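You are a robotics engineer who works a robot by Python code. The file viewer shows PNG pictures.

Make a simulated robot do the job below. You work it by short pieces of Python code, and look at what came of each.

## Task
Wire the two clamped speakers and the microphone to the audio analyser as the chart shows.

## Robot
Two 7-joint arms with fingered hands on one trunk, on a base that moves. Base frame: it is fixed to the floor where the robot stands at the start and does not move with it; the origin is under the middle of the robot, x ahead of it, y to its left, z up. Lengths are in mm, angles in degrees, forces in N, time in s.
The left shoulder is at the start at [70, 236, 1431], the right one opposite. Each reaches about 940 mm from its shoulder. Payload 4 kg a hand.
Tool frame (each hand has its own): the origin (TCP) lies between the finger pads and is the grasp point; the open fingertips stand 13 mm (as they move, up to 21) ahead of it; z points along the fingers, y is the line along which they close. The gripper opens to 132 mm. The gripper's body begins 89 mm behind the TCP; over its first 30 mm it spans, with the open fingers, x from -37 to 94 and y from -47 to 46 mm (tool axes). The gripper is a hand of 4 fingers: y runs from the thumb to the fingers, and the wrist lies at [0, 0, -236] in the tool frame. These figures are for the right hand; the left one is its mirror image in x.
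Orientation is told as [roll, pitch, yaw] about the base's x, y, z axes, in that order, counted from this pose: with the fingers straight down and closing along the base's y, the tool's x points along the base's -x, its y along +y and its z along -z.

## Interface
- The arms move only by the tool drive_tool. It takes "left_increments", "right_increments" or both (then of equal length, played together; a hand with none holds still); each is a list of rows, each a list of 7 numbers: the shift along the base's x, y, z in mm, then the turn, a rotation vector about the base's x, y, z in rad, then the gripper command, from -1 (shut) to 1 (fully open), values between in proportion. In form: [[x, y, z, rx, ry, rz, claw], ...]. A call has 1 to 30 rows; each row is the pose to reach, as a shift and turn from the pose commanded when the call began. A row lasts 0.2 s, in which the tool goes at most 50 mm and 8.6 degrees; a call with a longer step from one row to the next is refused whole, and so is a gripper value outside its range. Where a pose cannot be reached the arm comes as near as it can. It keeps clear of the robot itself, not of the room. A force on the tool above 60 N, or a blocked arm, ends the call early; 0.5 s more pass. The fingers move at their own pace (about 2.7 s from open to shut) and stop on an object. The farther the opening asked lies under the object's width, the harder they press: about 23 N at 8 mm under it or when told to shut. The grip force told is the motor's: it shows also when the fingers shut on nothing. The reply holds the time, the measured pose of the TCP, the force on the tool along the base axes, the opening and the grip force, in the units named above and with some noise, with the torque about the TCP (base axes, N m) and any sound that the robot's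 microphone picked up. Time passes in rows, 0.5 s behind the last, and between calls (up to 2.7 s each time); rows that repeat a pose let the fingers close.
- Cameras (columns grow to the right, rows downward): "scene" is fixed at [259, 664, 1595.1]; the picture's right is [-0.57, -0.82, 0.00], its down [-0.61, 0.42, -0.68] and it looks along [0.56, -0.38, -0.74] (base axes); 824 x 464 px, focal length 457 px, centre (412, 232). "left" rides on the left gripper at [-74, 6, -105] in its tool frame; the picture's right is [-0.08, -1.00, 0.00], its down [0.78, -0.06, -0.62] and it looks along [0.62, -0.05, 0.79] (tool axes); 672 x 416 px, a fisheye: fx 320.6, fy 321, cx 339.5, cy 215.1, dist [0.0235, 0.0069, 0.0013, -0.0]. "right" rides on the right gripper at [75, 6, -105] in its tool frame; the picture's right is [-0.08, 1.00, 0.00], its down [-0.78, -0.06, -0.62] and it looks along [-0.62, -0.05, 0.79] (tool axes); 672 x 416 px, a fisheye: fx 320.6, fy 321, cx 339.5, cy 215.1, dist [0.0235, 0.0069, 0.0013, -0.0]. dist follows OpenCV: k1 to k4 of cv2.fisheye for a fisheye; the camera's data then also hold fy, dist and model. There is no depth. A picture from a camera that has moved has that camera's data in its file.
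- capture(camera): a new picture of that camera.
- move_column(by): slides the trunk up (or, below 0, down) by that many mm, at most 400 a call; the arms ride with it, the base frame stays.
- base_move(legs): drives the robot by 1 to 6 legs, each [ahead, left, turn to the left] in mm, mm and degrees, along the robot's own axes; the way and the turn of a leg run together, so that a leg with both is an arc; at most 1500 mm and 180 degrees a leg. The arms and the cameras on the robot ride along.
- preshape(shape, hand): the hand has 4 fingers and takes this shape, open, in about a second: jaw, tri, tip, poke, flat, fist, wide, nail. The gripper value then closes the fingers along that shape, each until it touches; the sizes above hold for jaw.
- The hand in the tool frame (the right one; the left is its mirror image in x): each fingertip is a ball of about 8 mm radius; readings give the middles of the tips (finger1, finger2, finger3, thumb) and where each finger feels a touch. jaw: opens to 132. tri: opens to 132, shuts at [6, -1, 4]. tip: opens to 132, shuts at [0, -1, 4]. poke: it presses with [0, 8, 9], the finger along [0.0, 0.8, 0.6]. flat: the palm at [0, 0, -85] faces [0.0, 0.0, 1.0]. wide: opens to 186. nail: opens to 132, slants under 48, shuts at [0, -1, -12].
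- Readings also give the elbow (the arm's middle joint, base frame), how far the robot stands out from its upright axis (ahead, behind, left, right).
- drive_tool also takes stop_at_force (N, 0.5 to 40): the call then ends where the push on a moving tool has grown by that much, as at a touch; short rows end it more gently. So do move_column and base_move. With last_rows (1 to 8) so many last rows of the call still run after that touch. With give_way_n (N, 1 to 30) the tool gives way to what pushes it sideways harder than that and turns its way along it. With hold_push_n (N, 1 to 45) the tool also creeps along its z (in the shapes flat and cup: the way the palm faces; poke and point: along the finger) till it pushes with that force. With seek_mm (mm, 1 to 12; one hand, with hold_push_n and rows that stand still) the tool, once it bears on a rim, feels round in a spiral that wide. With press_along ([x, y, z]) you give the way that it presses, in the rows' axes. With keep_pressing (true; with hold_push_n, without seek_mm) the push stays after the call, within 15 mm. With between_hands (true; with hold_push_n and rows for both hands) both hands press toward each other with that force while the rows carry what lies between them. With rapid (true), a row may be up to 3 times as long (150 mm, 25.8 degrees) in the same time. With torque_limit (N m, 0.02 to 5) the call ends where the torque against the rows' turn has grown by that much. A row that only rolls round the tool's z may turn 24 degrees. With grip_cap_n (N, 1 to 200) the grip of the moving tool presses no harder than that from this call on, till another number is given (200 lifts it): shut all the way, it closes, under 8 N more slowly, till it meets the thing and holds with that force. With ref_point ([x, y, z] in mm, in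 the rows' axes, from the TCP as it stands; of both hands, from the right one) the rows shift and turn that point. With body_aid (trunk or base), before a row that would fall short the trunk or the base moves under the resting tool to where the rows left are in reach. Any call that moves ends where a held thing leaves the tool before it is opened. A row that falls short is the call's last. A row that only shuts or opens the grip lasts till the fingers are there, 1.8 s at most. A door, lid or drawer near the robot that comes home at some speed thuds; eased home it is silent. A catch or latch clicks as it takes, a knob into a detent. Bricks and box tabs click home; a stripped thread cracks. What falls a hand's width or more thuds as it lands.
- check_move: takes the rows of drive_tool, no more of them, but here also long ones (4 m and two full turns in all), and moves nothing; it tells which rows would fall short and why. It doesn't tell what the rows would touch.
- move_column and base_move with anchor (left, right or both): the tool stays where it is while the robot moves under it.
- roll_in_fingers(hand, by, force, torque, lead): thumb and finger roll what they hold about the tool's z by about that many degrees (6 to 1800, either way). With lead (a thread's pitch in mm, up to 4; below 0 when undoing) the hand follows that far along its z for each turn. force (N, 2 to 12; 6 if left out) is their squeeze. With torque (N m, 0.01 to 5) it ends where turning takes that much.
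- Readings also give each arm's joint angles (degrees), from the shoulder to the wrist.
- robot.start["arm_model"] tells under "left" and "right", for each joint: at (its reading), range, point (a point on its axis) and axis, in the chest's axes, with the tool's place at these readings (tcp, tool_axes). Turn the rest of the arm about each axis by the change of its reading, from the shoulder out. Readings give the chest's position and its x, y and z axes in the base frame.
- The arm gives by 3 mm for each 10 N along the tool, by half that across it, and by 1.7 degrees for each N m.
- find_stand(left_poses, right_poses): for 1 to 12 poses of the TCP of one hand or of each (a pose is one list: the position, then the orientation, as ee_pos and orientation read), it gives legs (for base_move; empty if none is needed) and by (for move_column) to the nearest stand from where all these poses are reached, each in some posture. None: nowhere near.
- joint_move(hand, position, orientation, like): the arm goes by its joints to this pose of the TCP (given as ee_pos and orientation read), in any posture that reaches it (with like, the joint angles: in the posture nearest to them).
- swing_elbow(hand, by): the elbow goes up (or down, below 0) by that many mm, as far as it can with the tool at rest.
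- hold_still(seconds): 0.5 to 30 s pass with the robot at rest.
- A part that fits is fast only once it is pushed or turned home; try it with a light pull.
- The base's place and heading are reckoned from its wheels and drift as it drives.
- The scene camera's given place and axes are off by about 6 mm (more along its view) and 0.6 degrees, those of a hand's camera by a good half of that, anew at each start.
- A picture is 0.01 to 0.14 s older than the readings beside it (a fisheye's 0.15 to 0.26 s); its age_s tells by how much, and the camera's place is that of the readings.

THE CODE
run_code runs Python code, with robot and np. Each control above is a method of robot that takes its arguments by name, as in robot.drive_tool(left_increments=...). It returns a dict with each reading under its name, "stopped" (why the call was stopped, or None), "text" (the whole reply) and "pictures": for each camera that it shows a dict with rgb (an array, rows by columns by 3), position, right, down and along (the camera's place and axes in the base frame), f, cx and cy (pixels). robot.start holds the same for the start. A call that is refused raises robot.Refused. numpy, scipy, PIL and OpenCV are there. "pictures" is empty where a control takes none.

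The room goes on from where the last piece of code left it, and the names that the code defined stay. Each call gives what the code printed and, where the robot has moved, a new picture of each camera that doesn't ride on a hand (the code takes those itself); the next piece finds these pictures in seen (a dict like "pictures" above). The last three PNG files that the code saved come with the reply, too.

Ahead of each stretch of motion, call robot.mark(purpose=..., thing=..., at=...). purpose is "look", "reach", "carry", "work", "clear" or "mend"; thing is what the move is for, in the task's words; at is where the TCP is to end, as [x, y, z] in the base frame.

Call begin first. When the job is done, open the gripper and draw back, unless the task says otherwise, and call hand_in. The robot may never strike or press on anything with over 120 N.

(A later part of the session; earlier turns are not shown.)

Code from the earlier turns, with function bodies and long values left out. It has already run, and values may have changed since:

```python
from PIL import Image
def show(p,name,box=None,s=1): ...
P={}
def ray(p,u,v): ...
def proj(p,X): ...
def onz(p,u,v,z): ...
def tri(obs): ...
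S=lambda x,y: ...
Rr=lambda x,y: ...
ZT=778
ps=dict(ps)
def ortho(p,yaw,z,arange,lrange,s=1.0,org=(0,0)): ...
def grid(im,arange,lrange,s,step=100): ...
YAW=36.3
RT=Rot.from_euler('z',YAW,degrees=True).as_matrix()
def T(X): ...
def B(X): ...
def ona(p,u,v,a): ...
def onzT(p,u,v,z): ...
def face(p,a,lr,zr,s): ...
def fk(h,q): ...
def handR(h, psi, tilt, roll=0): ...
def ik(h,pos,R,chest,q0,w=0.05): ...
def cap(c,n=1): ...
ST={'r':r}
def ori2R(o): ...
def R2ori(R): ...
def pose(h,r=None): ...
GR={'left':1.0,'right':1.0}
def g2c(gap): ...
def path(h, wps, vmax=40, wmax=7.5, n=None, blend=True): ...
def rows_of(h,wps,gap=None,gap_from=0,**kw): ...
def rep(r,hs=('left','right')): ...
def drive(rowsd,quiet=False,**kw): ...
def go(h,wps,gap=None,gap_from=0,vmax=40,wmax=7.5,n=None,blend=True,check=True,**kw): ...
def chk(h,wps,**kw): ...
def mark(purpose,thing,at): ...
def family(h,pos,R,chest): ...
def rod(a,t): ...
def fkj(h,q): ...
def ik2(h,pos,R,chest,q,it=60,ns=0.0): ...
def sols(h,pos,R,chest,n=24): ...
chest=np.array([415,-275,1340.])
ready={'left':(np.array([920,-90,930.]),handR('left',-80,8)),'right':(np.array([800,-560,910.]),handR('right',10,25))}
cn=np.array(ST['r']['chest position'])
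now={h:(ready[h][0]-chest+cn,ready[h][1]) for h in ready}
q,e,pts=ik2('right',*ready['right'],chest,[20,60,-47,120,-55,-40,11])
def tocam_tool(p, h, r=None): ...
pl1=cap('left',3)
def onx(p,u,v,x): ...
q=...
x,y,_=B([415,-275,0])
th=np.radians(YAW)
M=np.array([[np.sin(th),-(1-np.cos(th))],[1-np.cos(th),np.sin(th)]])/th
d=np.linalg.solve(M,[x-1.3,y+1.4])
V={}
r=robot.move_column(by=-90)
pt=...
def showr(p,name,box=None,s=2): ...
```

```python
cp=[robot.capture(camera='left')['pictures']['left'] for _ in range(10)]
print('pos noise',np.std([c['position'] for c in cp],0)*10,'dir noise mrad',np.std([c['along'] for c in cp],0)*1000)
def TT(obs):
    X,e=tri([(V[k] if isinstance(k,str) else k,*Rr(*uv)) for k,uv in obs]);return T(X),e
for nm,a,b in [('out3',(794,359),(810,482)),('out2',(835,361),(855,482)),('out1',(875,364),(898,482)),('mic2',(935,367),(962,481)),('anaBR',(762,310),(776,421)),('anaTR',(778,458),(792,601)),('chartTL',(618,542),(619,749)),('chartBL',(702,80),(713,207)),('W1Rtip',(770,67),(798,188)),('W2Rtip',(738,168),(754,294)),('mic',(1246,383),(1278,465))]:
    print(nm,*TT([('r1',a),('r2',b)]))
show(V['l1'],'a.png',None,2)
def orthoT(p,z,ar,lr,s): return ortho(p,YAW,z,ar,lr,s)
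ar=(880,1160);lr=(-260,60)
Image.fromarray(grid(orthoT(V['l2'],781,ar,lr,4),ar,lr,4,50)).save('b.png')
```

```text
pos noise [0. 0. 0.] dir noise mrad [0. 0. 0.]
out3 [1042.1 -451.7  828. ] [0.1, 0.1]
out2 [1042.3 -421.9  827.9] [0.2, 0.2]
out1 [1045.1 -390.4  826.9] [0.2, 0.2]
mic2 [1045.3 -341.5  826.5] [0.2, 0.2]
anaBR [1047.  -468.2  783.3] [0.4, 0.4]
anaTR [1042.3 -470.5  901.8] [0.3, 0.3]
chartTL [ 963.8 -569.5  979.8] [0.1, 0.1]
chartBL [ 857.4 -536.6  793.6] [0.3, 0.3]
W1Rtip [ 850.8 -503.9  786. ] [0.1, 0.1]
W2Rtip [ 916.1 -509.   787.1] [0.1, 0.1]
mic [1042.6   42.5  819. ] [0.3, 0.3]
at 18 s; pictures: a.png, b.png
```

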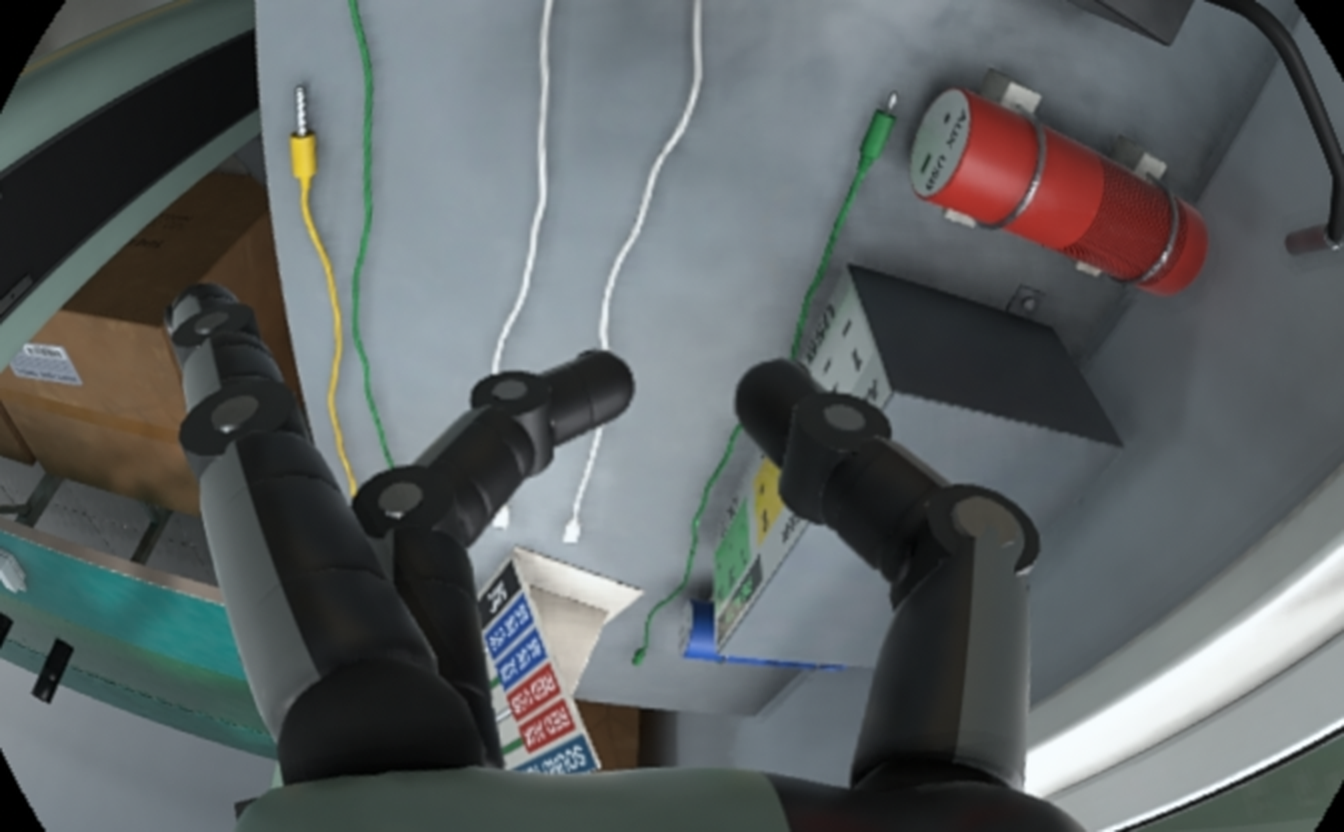

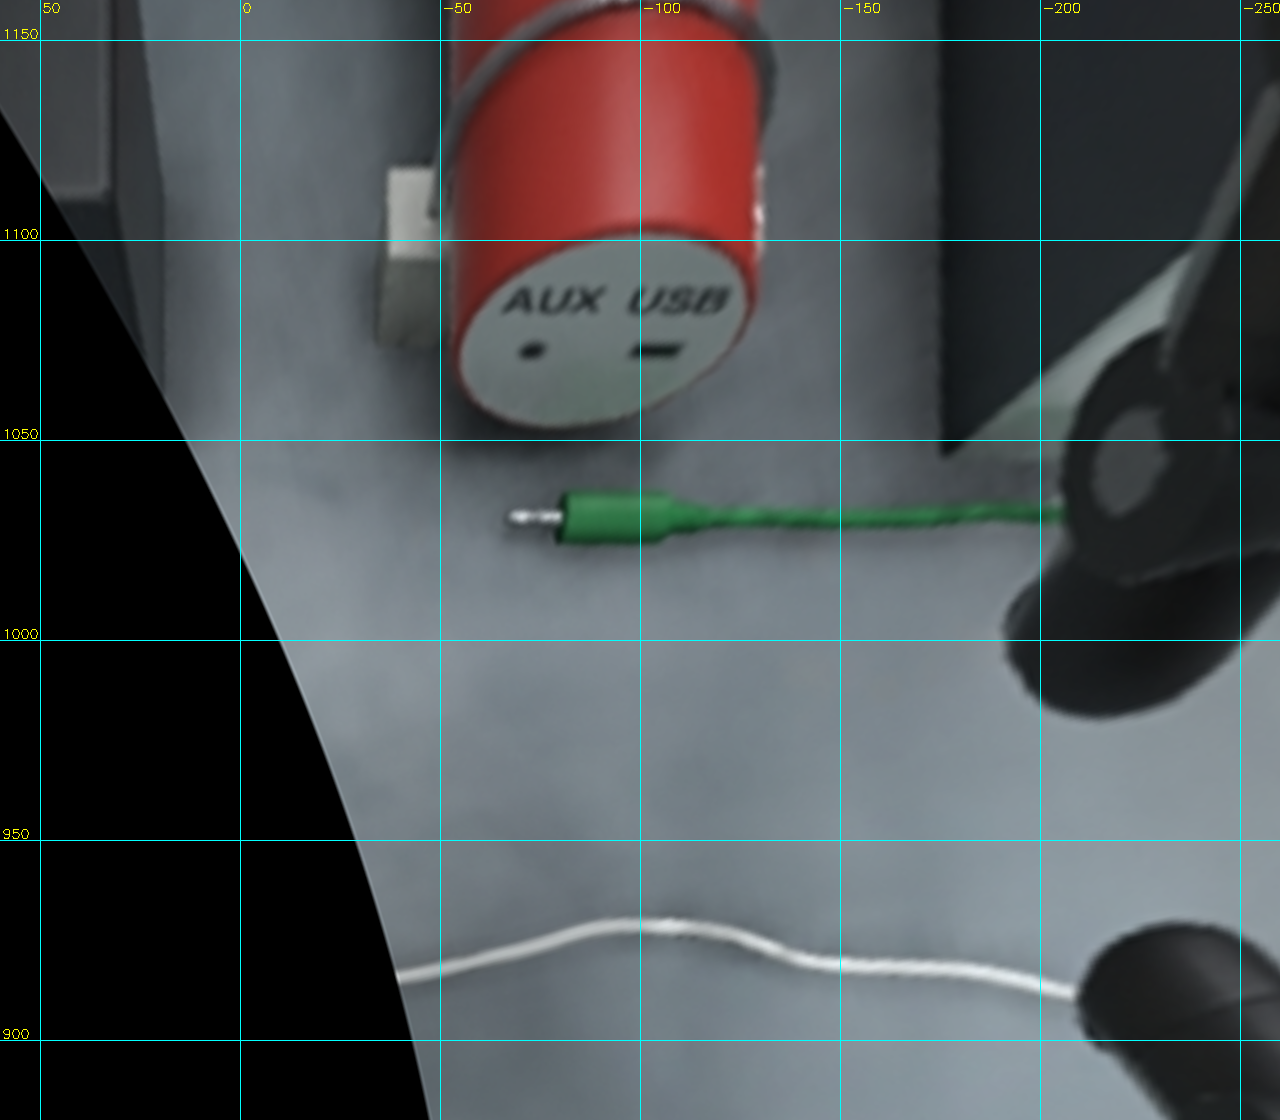

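```python
print('img diff',np.abs(cp[0]['rgb'].astype(int)-cp[1]['rgb']).mean())
for nm,a,b in [('redaux',(948,119),(1027,198)),('redusb',(927,162),(996,253)),('G2tip',(894,93),(956,154)),('anaBL',(848,264),(883,356)),('anaTLback',(1122,446),(1189,575)),('Ytip',(300,85),(210,149)),('bolt',(1028,302),(1084,391)),('footcorner',(644,590),(642,670)),('chartBL',(514,548),(500,630)),('clampTL',(1041,95),(1137,167))]:
    print(nm,*TT([('l1',a),('l2',b)]))
print('anaTL',ona(V['l1'],*Rr(889,394),1046))
# mixed views
for nm,o in [('W2Rtip',[('r1',(738,168)),('r2',(754,294)),('l1',(570,542)),('l2',(562,629))]),('anaTR',[('r1',(778,458)),('r2',(792,601)),('l1',(717,654)),('l2',(724,752))])]: print(nm,*TT(o))
lr=(-300,0);zr=(770,920)
Image.fromarray(grid(face(V['l2'],1046,lr,zr,4),zr,lr,4,50)).save('a.png')
```

```text
img diff 8.405623998397436
redaux [1043.5  -62.5  822.6] [0.6, 0.6]
redusb [1041.6  -86.4  825.6] [0.4, 0.4]
G2tip [1024.5  -65.1  792.1] [1.0, 1.0]
anaBL [1044.2 -174.9  783.5] [0.8, 0.8]
anaTLback [1204.8 -172.8  899.3] [0.9, 0.9]
Ytip [ 709.3 -128.1  783.8] [1.0, 1.0]
bolt [1178.7 -163.6  780.9] [0.5, 0.5]
footcorner [1001.1 -577.9  785.1] [1.6, 1.6]
chartBL [ 864.4 -546.7  779.5] [1.5, 1.5]
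clampTL [1089.1  -33.2  814.1] [0.2, 0.2]
anaTL [1046.  -181.3  893.5]
W2Rtip [ 917.5 -508.8  786.2] [0.5, 0.2, 2.0, 2.5]
anaTR [1046.3 -468.8  898.1] [1.8, 2.8, 3.4, 5.8]
at 18 s; pictures: a.png
```

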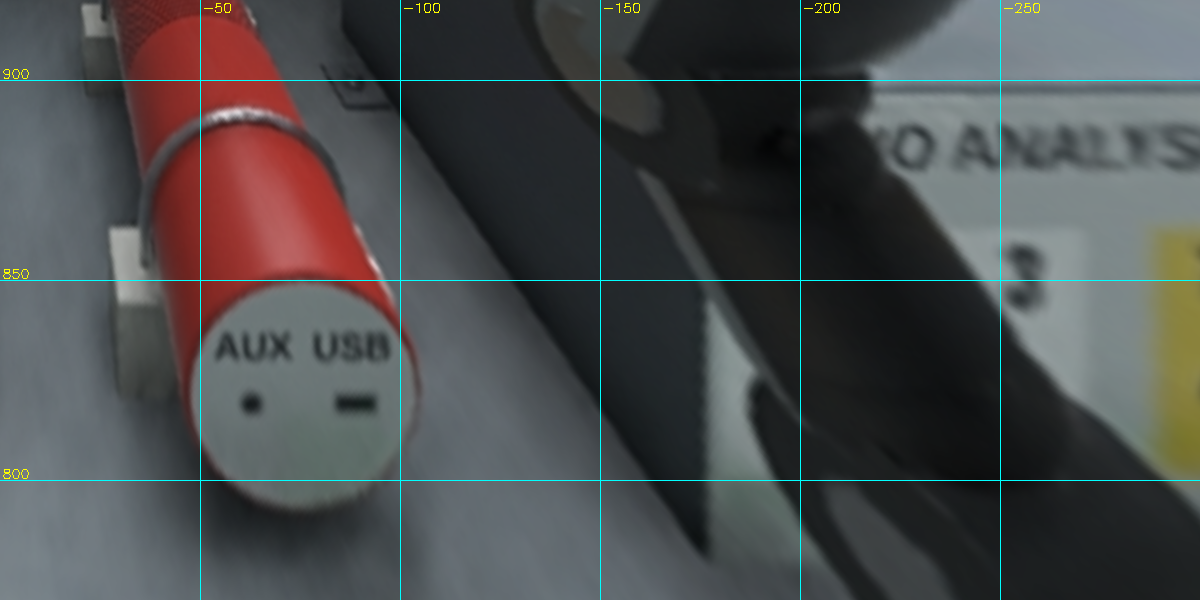

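```python
Rh=handR('left',-88,8,-4)
print('thumb/finger rel',Rh@np.array([0,-21,2.6]),Rh@np.array([0,18,5.1]))
w=[((1010,-138,865),Rh),((1027,-140,822),Rh)]
chk('left',w,vmax=30)
mark('reach','green cable',(1027,-140,794))
r=go('left',w,vmax=30)
V['l3']=cap('left',6);show(V['l3'],'a.png',None,2)
ar=(950,1110);lr=(-220,-20)
Image.fromarray(grid(orthoT(V['l3'],784,ar,lr,6),ar,lr,6,20)).save('b.png')
for nm,a,b in []: pass
```

```text
thumb/finger rel [20.8  0.4 -4. ] [-18.3  -1.3  -3.8]
8 every row is in reach
left fingertips at the last pose, as now bent (base frame): [[816.0, 453.0, 834.0], [896.0, 485.0, 817.0], [845.0, 418.0, 841.0], [926.0, 509.0, 816.0]]
left t 20.4 pos [1027.4 -139.3  821.8] F [ 0.1 -0.4 -0.7] M [-3. -0. -2.] gap 21.8 grip 0.0 q [  79.   16. -114.   55.  -59.   14.  -44.] elb [ 818.   28. 1262.]
  | left joints allow a turn about the tool's z of: [150.0, -250.0]
at 20 s; pictures: scene, a.png, b.png
```

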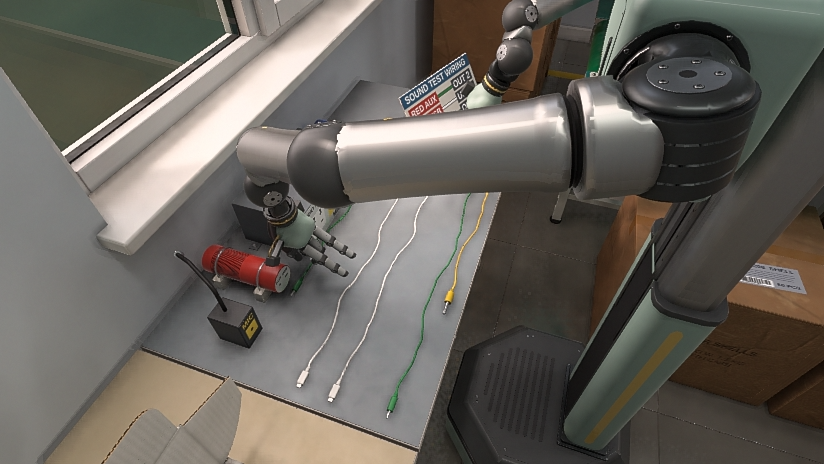

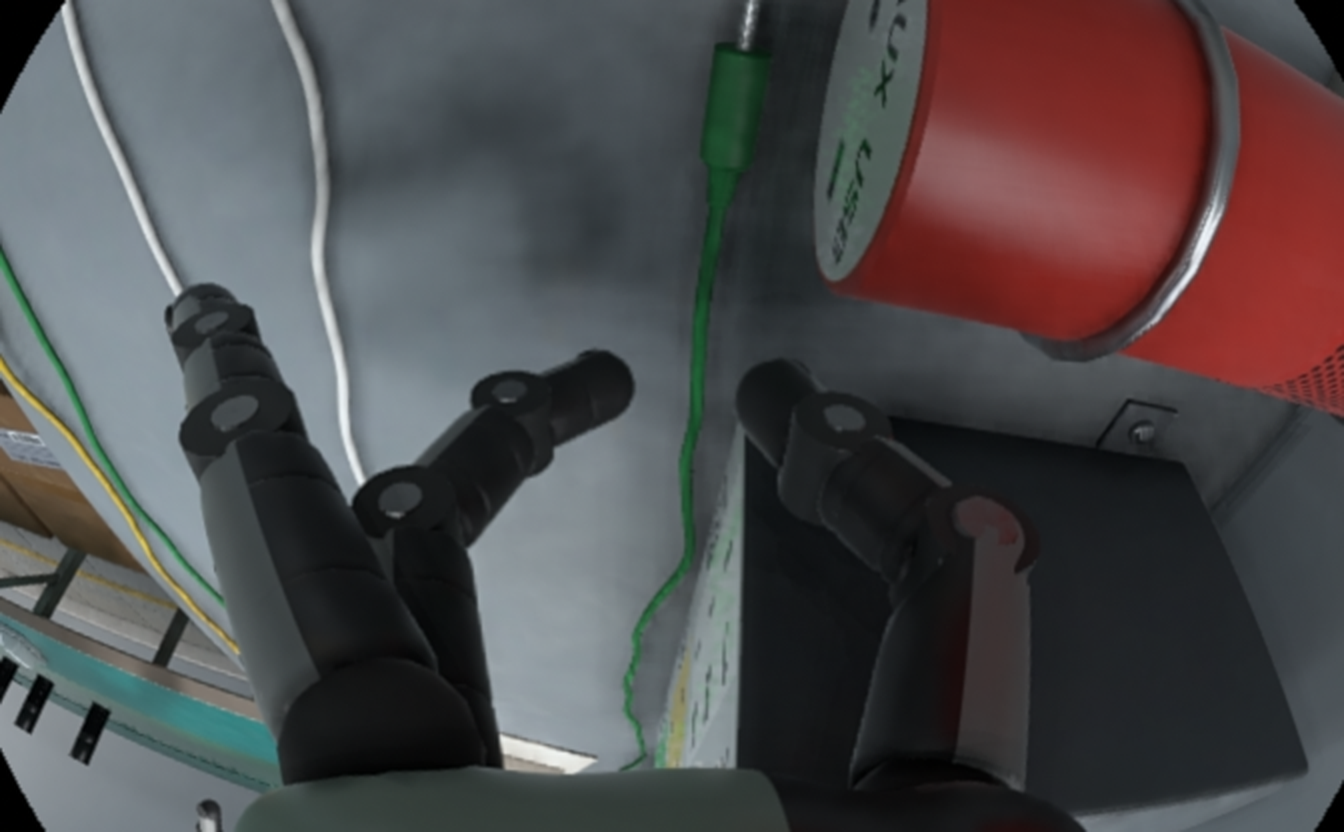

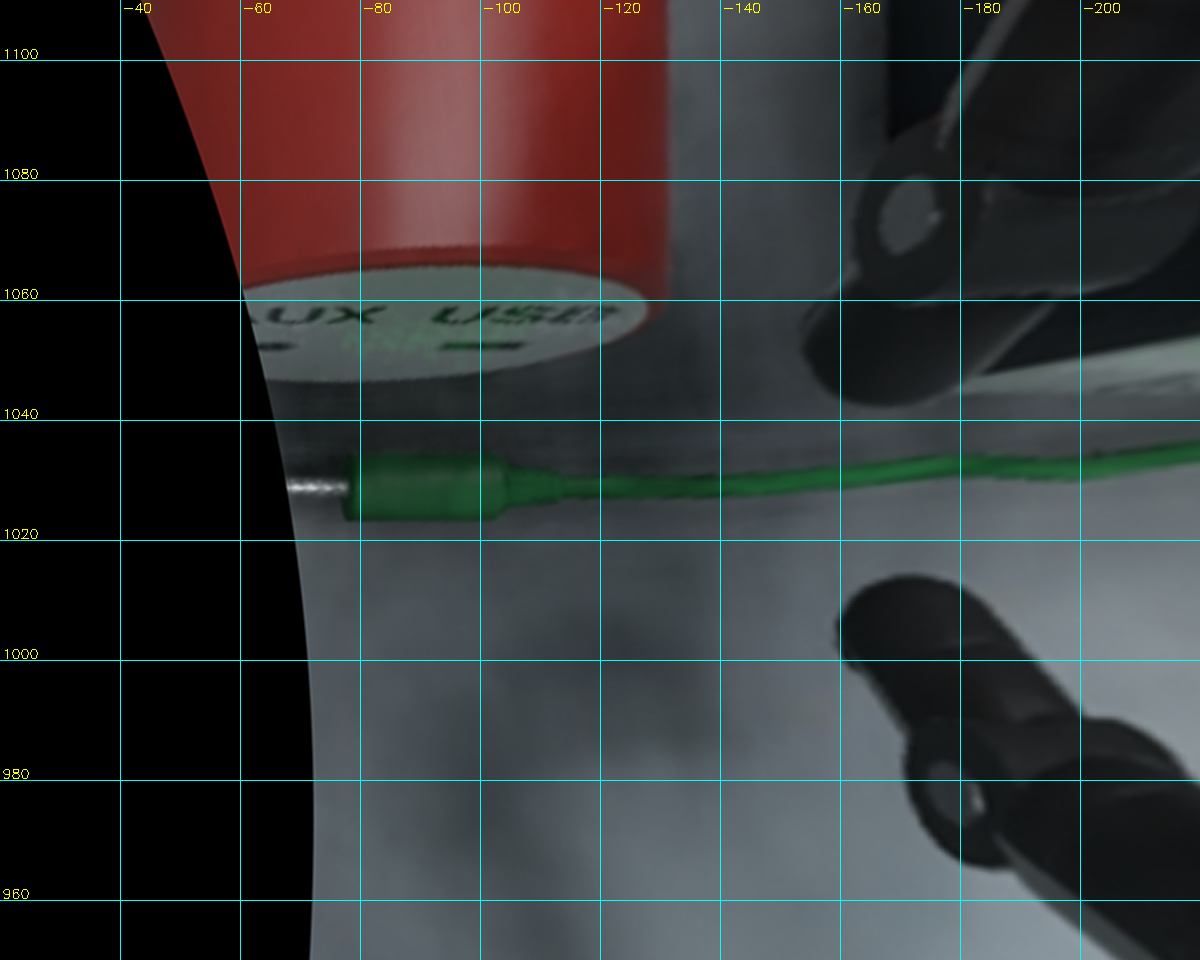

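```python
def line(h,d,n,gap=None,rot=(0,0,0),hold=0):
    g=GR[h] if gap is None else g2c(gap)
    rows=[[*map(float,B(np.array(d,float)*(i+1)/n)),*map(float,B(np.array(rot,float)*(i+1)/n)),g] for i in range(n)]
    return rows+[rows[-1]]*hold
def still(h,n,gap=None): return line(h,(0,0,0),n,gap)
mark('reach','green cable',(1028,-138,793))
rows=[[*map(float,B([0.8*min(1,-z/20),1.5*min(1,-z/20),z])),0,0,0,GR['left']] for z in (-5,-10,-15,-20,-23,-25,-27,-29,-31,-33,-35,-37)]
r=drive({'left':rows},stop_at_force=3)
print(r['text'])
V['l4']=cap('left',4);show(V['l4'],'a.png',None,2)
```

```text
STOPPED stopped in row 8 (left hand): the force on the tool changed by as much as was asked; the commanded pose now lies on the row's line, as far along as the tool got
left t 22.5 pos [1028.  -137.2  796.7] F [ 0.3  0.5 -0.6] M [ 1. -2.  4.] gap 21.5 grip 0.0 q [  76.   14. -115.   50.  -57.   16.  -46.] elb [ 818.   12. 1250.]
  | left_touch: [-, -, -, [-6.2, -22.3, 13.9]]
  | left joints allow a turn about the tool's z of: [150.0, -360.0]
  | stopped in row 8 (left hand): the force on the tool changed by as much as was asked; the commanded pose now lies on the row's line, as far along as the tool got
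time_s: 22.5
left_ee_pos: [909.7, 498.0, 796.7]
left_orientation: [4.0, 8.0, 129.0]
left_force: [-0.1, 0.6, -0.6]
left_moment: [0.02, -0.01, 0.04]
left_finger_gap: 21.5
left_finger_force: 0.0
left_shape: tip
left_fingertips: [[-23.2, 101.7, -10.3], [0.4, 18.1, 5.1], [23.8, 100.7, -10.3], [-0.5, -19.6, 3.1]]
left_touch: [-, -, -, [-6.2, -22.3, 13.9]]
left_joint angles: [76.2, 13.8, -114.9, 49.5, -56.9, 15.6, -46.2]
left_elbow: [651.8, 493.8, 1250.0]
right_ee_pos: [978.2, 23.9, 910.7]
right_orientation: [-0.1, -25.0, 45.9]
right_force: [0.9, 1.2, -0.1]
right_moment: [-0.02, -0.03, 0.03]
right_finger_gap: 131.7
right_finger_force: 0.0
right_shape: tip
right_fingertips: [[22.8, 102.0, -10.7], [-0.3, 74.2, 5.6], [-23.1, 101.8, -10.1], [-0.4, -76.5, 4.0]]
right_joint angles: [13.4, 74.0, -41.8, 136.9, -56.2, -45.4, 26.0]
right_elbow: [924.2, -363.4, 1232.9]
left joints allow a turn about the tool's z of: [150.0, -360.0]
trunk travel left (down, up): [-820.0, 120.0]
robot x, y, heading: [496.6, 26.2, 35.8]
stands out: [686.0, 288.0, 373.0, 642.0]
chest position: [500.3, 27.3, 1341.6]
chest axes: [[0.8096, 0.587, -0.0033], [-0.587, 0.8096, 0.001], [0.0033, 0.0011, 1.0]]
stopped in row 8 (left hand): the force on the tool changed by as much as was asked; the commanded pose now lies on the row's line, as far along as the tool got
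at 23 s; pictures: scene, a.png
```

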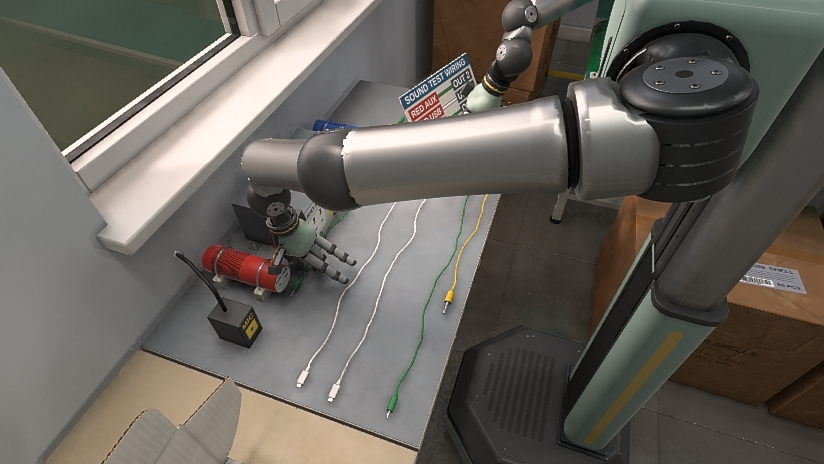

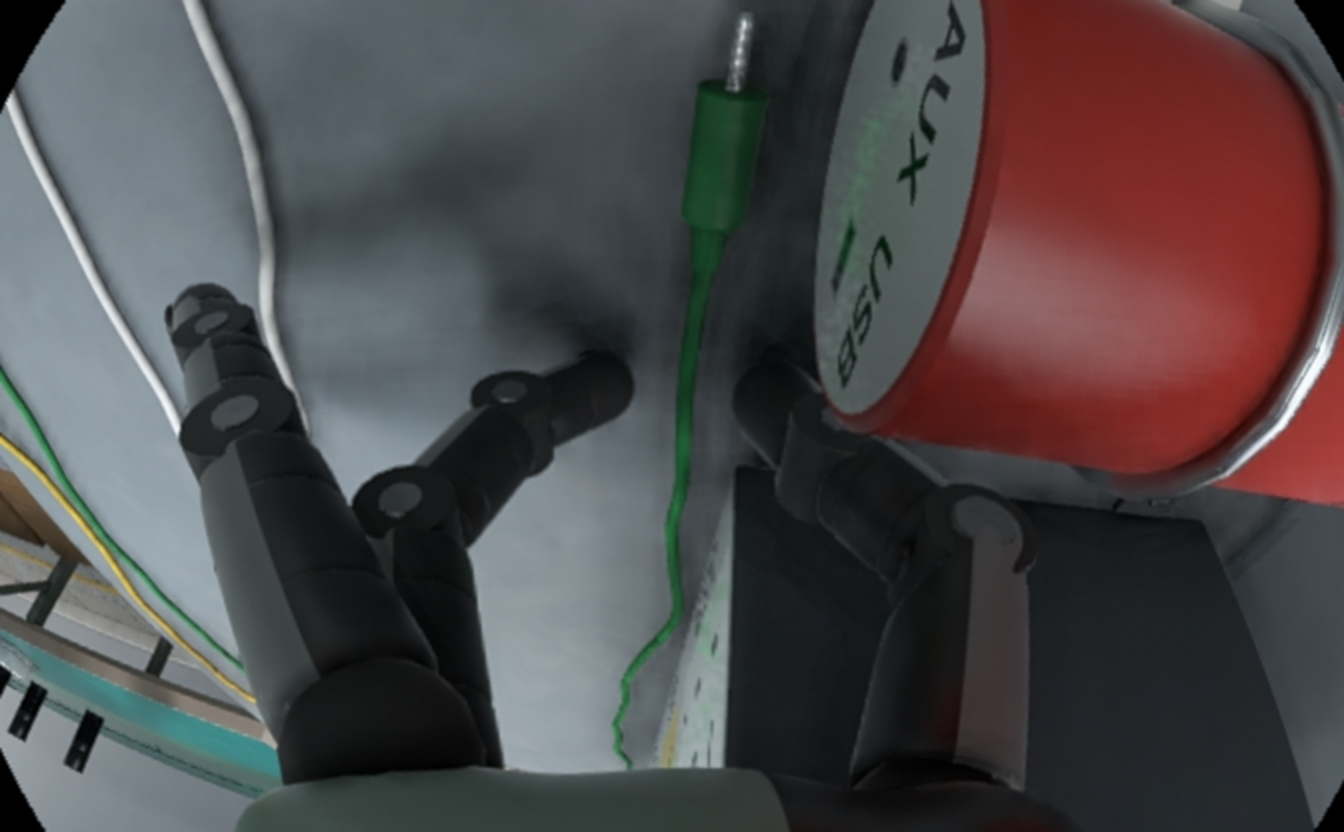

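```python
print(TT([('l1',(894,93)),('l2',(956,154)),('l4',(747,13))]), TT([('l1',(948,119)),('l2',(1027,198)),('l4',(899,62))]),TT([('l1',(927,162)),('l2',(996,253)),('l3',(836,170)),('l4',(843,256))]))
mark('work','green cable',(1028,-137,796))
r=drive({'left':still('left',3,gap=0)},hold_push_n=2)
print(r['left_fingertips'])
V['l5']=cap('left',4);show(V['l5'],'a.png',(236,100,436,280),6)
```

```text
(array([1028.5,  -66.3,  783.4]), [1.7, 0.8, 1.2]) (array([1043.8,  -62.1,  822.3]), [1.0, 0.2, 0.9]) (array([1044.7,  -87.6,  819.9]), [0.9, 1.0, 0.8, 0.6])
left t 24.4 pos [1028.5 -137.1  795.4] F [0.5 0.6 1. ] M [-1. -0. -1.] gap 0.1 grip 23.1 q [  76.   14. -115.   50.  -57.   16.  -46.] elb [ 818.   12. 1250.]
  | left joints allow a turn about the tool's z of: [150.0, -360.0]
[[-23.5, 96.9, -8.3], [-0.2, 4.3, 5.7], [23.2, 97.2, -8.3], [0.4, -5.5, 3.1]]
at 25 s; pictures: scene, a.png
```

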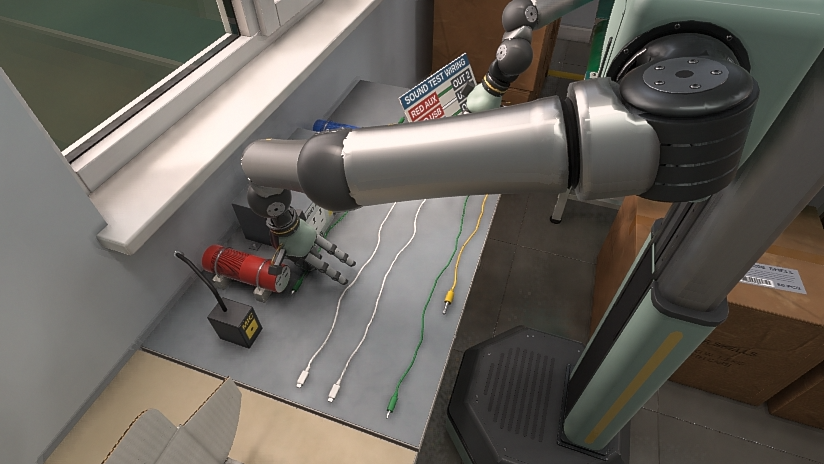

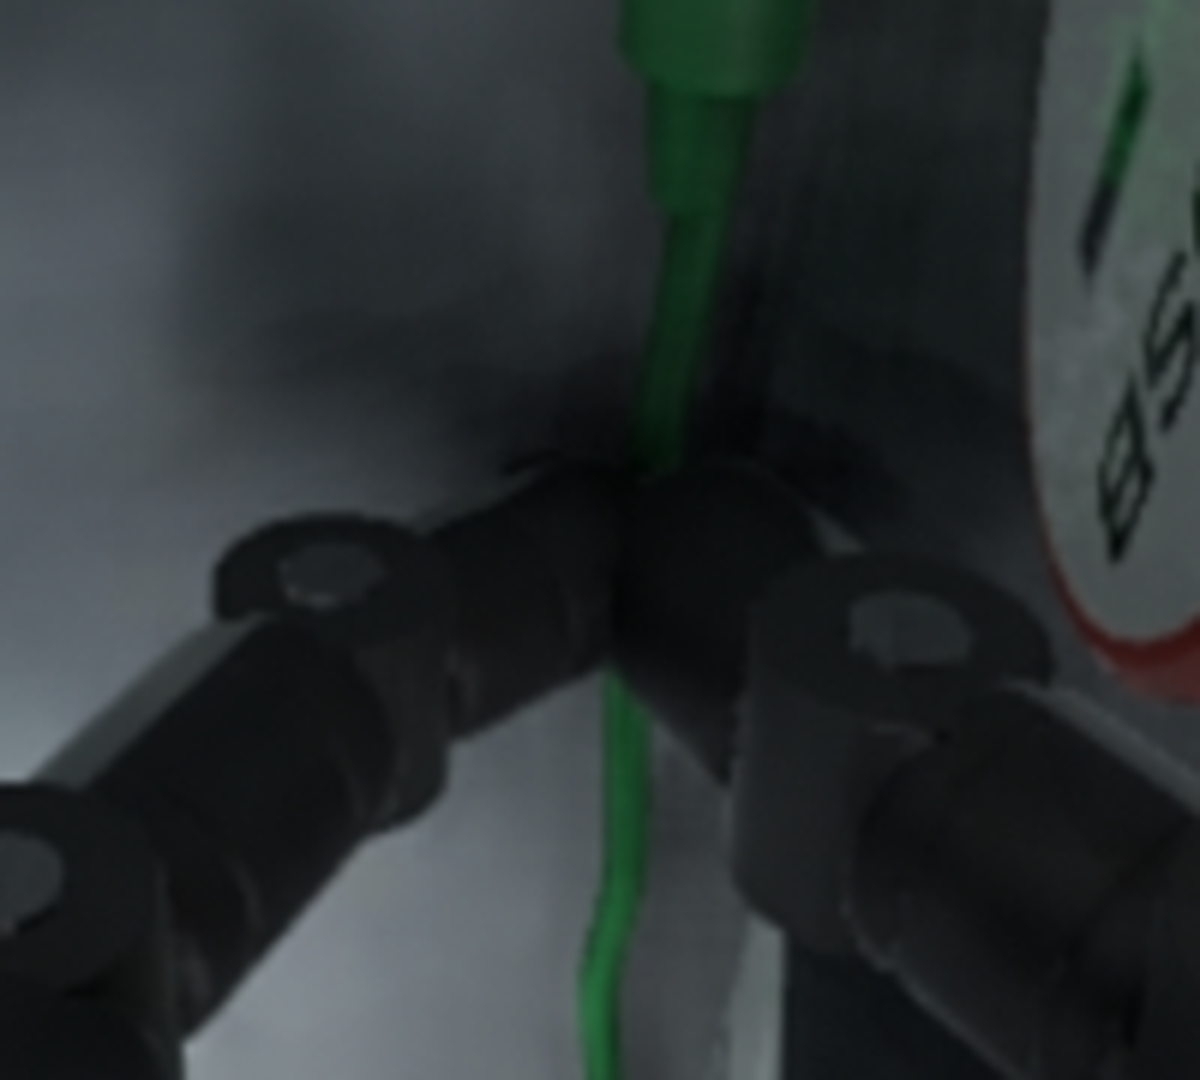

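```python
mark('work','green cable',(975,-125,794))
s=[0,0,0.04,0.12,0.24,0.38,0.52,0.66,0.8,0.92,1]
rows=[[*map(float,B(np.array([-54,12,0])*k)),0,0,0,-1] for k in s]
r=drive({'left':rows},hold_push_n=3)
print(r['left_fingertips'])
V['l6']=cap('left',4);show(V['l6'],'a.png',None,2)
```

```text
left t 27.2 pos [ 973.6 -127.   795.1] F [-0.  -0.7  1.3] M [-1. -4. -1.] gap 0.1 grip 23.2 q [  76.   24. -112.   70.  -56.    6.  -40.] elb [ 803.   75. 1250.]
  | left joints allow a turn about the tool's z of: [150.0, -230.0]
[[-22.9, 77.8, 3.7], [-0.2, 4.3, 5.7], [23.7, 77.4, 4.2], [0.4, -5.5, 3.1]]
at 28 s; pictures: scene, a.png
```

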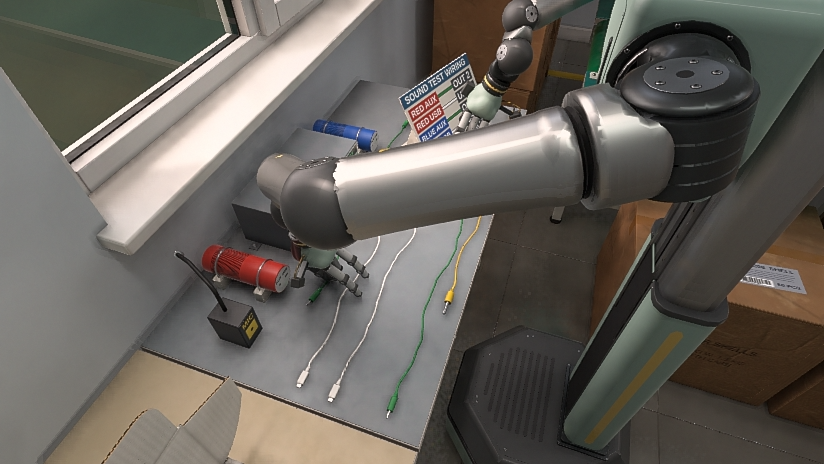

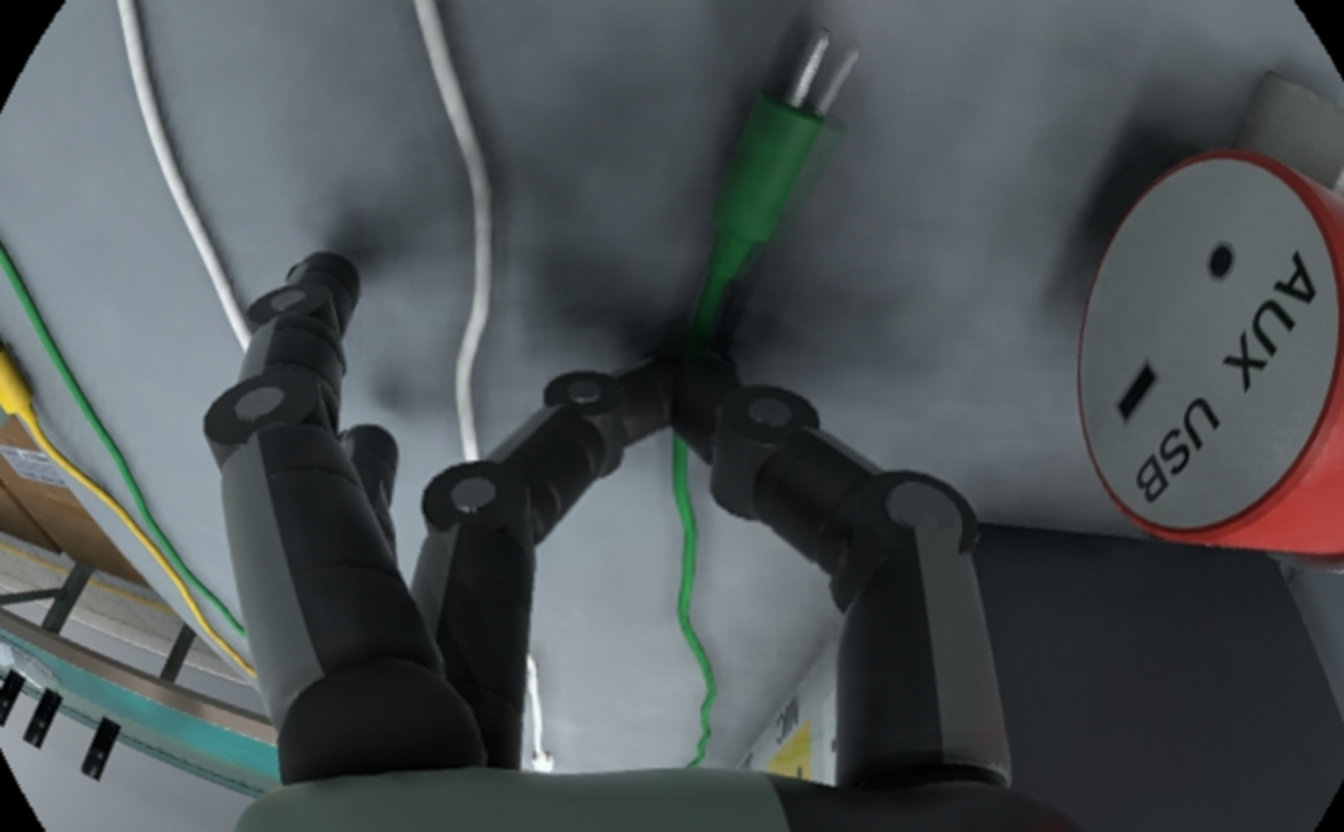

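```python
def cap(c,n=4):
    ps_=[robot.capture(camera=c)['pictures'][c] for _ in range(n+2)][2:]
    p=dict(ps_[-1])
    p['rgb']=np.mean([q['rgb'].astype(float) for q in ps_],0).round().astype(np.uint8)
    for k in ('position','right','down','along'): p[k]=np.mean([q[k] for q in ps_],0)
    return p
V['l6']=cap('left')
pl0=V['l1']
print('card box', T(onz(P['left'],*Rr(157,92),ZT)), T(onz(P['left'],*Rr(62,255),ZT)),[T(onz(ps,229,377,z)) for z in (780,880,950,1000)])
mark('carry','green cable',(965,-95,812))
p,R=pose('left')
r=go('left',[(p+[-2,8,10],None),(p+[-8,32,17],None)],vmax=12)
print(r['left_fingertips'])
V['l7']=cap('left');show(V['l7'],'a.png',None,2)
```

```text
card box [751.8 280.8 778. ] [751.6 503.1 778. ] [array([1050.4,  138.8,  780. ]), array([995.3, 168.7, 880. ]), array([956.8, 189.5, 950. ]), array([ 929.3,  204.4, 1000. ])]
left t 29.6 pos [965.5 -94.2 811.8] F [-0.6 -0.6 -0.2] M [ 1. -4. -1.] gap 0.1 grip 23.1 q [  78.   30. -112.   75.  -57.    5.  -41.] elb [ 790.  108. 1266.]
  | left joints allow a turn about the tool's z of: [150.0, -230.0]
[[-22.7, 96.8, -7.5], [0.1, 6.2, 6.1], [22.7, 98.8, -9.9], [0.1, -5.3, 3.8]]
at 32 s; pictures: scene, a.png
```

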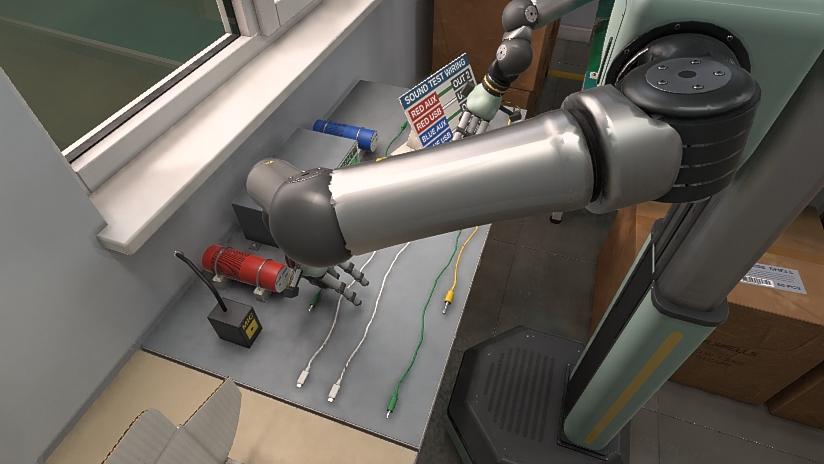

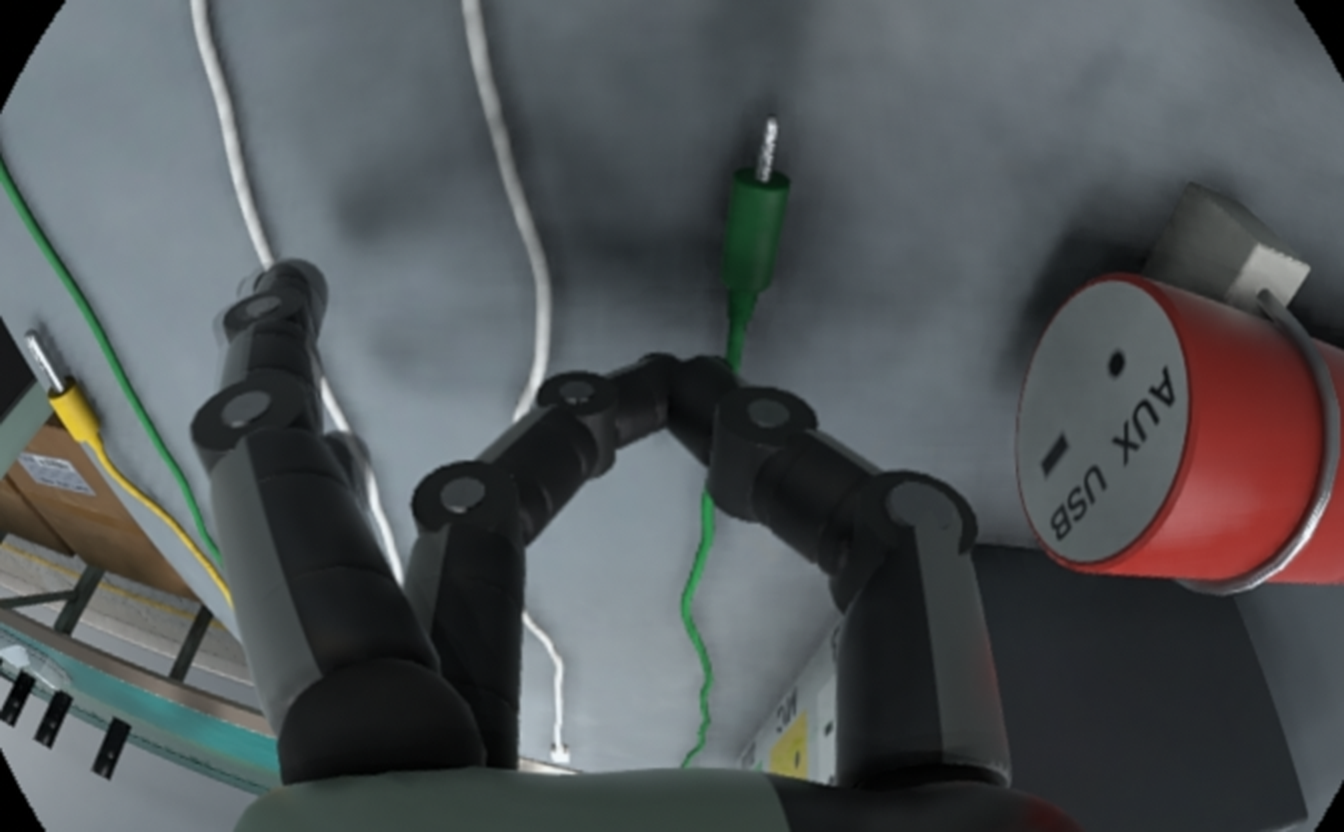

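```python
def orth(M):
    u,s,vt=np.linalg.svd(np.array(M,float));return u@vt
MNT={'left':(np.array([-74.4,6.2,-105.]),orth([[-0.0777,-0.997,0],[0.784,-0.061,-0.618],[0.616,-0.048,0.786]])),
     'right':(np.array([74.8,6.2,-105.]),orth([[-0.0775,0.997,0],[-0.785,-0.061,-0.616],[-0.614,-0.048,0.788]]))}
def toolcam(p,h):
    q=dict(p);q['position']=MNT[h][0];q['right'],q['down'],q['along']=MNT[h][1];return q
def picpose(p,h):
    C=orth([p['right'],p['down'],p['along']]);R=C.T@MNT[h][1]
    return T(p['position']-R@MNT[h][0]),RT.T@R
print(picpose(V['l7'],'left')[0],pose('left')[0])
print('seam',onx(toolcam(V['l7'],'left'),*Rr(669,395),0))
ZT=781.5
ar=(930,1030);lr=(-150,-30)
Image.fromarray(grid(orthoT(V['l7'],ZT+5.5,ar,lr,9),ar,lr,9,10)).save('b.png')
```

```text
[966.7 -92.9 812. ] [965.5 -94.2 811.8]
seam [0.  2.5 1.4]
at 32 s; pictures: b.png
```

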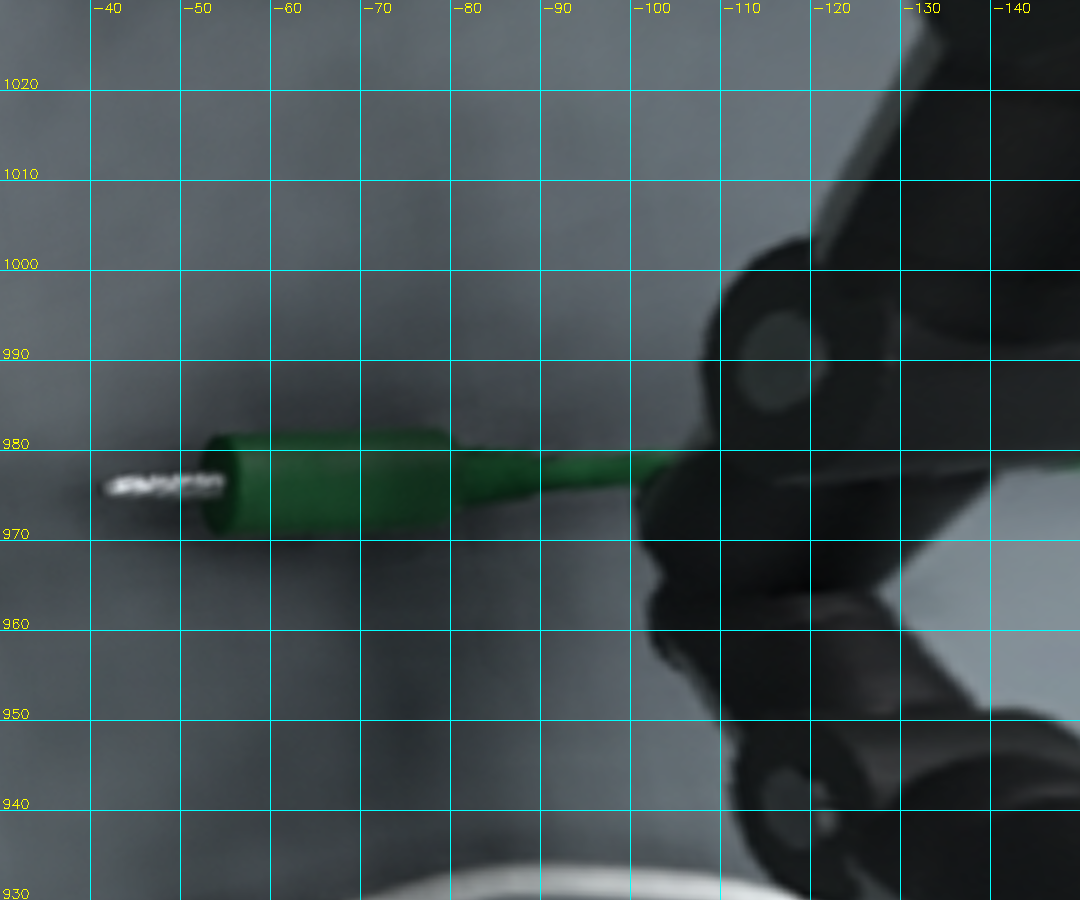

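```python
PC=np.array([0,-0.8,4.3])   # pinch centre in tool frame
def approach_rows(h,wps,gap,final,vmax=30,wmax=7.5,steps=(2.5,2,1.5,1.5,1.5,1.5)):
    rows=rows_of(h,wps,gap,vmax=vmax,wmax=wmax);last=np.array(rows[-1]);s=0
    for d in steps:
        s+=d;x=last.copy();x[:3]+=B(np.array(final,float)*s);rows.append(list(map(float,x)))
    return rows
Rg=handR('left',-88,8,-3.5)
tgt=np.array([978.3,-69,ZT+8.5])-Rg@PC
print(tgt)
mark('reach','green cable plug',tgt)
rows=approach_rows('left',[(tgt+[0,0,17],Rg),(tgt+[0,0,6],Rg)],24,(0,0,-1),vmax=9,steps=(2,1.5,1.5,1.5,1.5,1.5))
r=drive({'left':rows},stop_at_force=2.5)
print(r['left_fingertips'])
V['l8']=cap('left');show(V['l8'],'a.png',(236,100,436,280),5)
```

```text
[977.7 -68.4 794.3]
STOPPED stopped in row 11 (left hand): the force on the tool changed by as much as was asked; the commanded pose now lies on the row's line, as far along as the tool got
left t 35.4 pos [977.4 -68.  797.5] F [-0.2 -0.5 -0.2] M [-1. -0.  3.] gap 23.9 grip 0.0 q [  77.   30. -113.   70.  -56.    7.  -46.] elb [ 792.  108. 1259.]
  | left joints allow a turn about the tool's z of: [140.0, -240.0]
  | stopped in row 11 (left hand): the force on the tool changed by as much as was asked; the commanded pose now lies on the row's line, as far along as the tool got
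[[-22.9, 101.7, -12.1], [-0.5, 19.5, 5.3], [22.8, 100.2, -10.7], [0.0, -21.6, 3.3]]
at 35 s; pictures: scene, a.png
```

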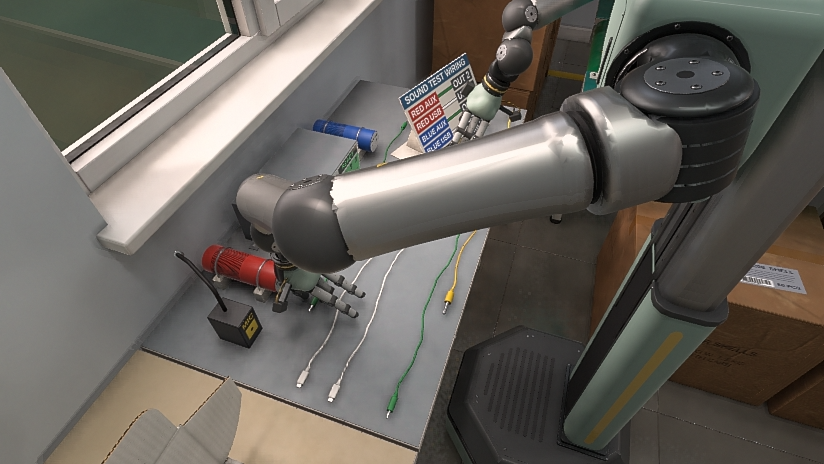

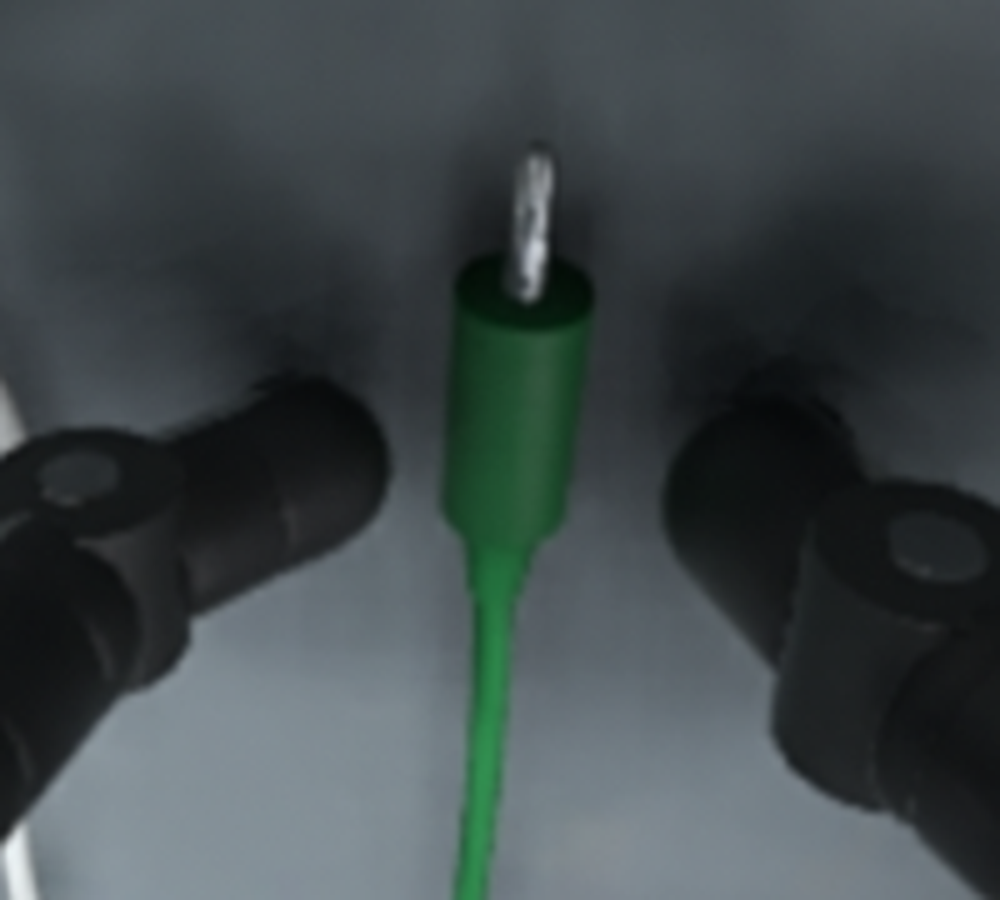

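```python
r=drive({'left':still('left',4,gap=0)},hold_push_n=3)
print(r['left_fingertips'])
V['l9']=cap('left');show(V['l9'],'a.png',(236,100,436,280),5)
mark('carry','green cable',(720,60,825))
p,R=pose('left')
r=go('left',[(p+[-2,3,12],None),(p+[-25,20,28],None)],vmax=14)
print(r['left_fingertips'])
V['l10']=cap('left');show(V['l10'],'b.png',None,2)
```

```text
left t 37.9 pos [977.6 -68.1 798.7] F [-1.9  0.3  2.7] M [-5.  4.  1.] gap 4.2 grip 23.1 q [  77.   30. -113.   70.  -56.    7.  -46.] elb [ 788.  110. 1258.]
  | left_touch: [-, [-1.8, 3.3, 10.3], -, [-2.8, -6.2, 9.2]]
  | left joints allow a turn about the tool's z of: [140.0, -240.0]
[[-24.1, 81.3, 1.5], [-0.5, 7.1, 3.8], [23.9, 83.1, 1.6], [-0.5, -7.0, 0.6]]
left t 39.5 pos [955.4 -47.2 825.2] F [ 0.2 -0.3  0.3] M [-3.  2. -3.] gap 4.2 grip 22.7 q [  80.   38. -112.   81.  -58.    4.  -44.] elb [ 774.  147. 1278.]
  | left_touch: [-, [-2.9, 2.9, 11.9], -, [-3.8, -6.7, 10.6]]
  | left joints allow a turn about the tool's z of: [140.0, -230.0]
[[-22.8, 77.8, 4.2], [-0.5, 7.1, 3.8], [22.6, 78.6, 3.8], [-0.5, -7.0, 0.6]]
at 40 s; pictures: scene, a.png, b.png
```

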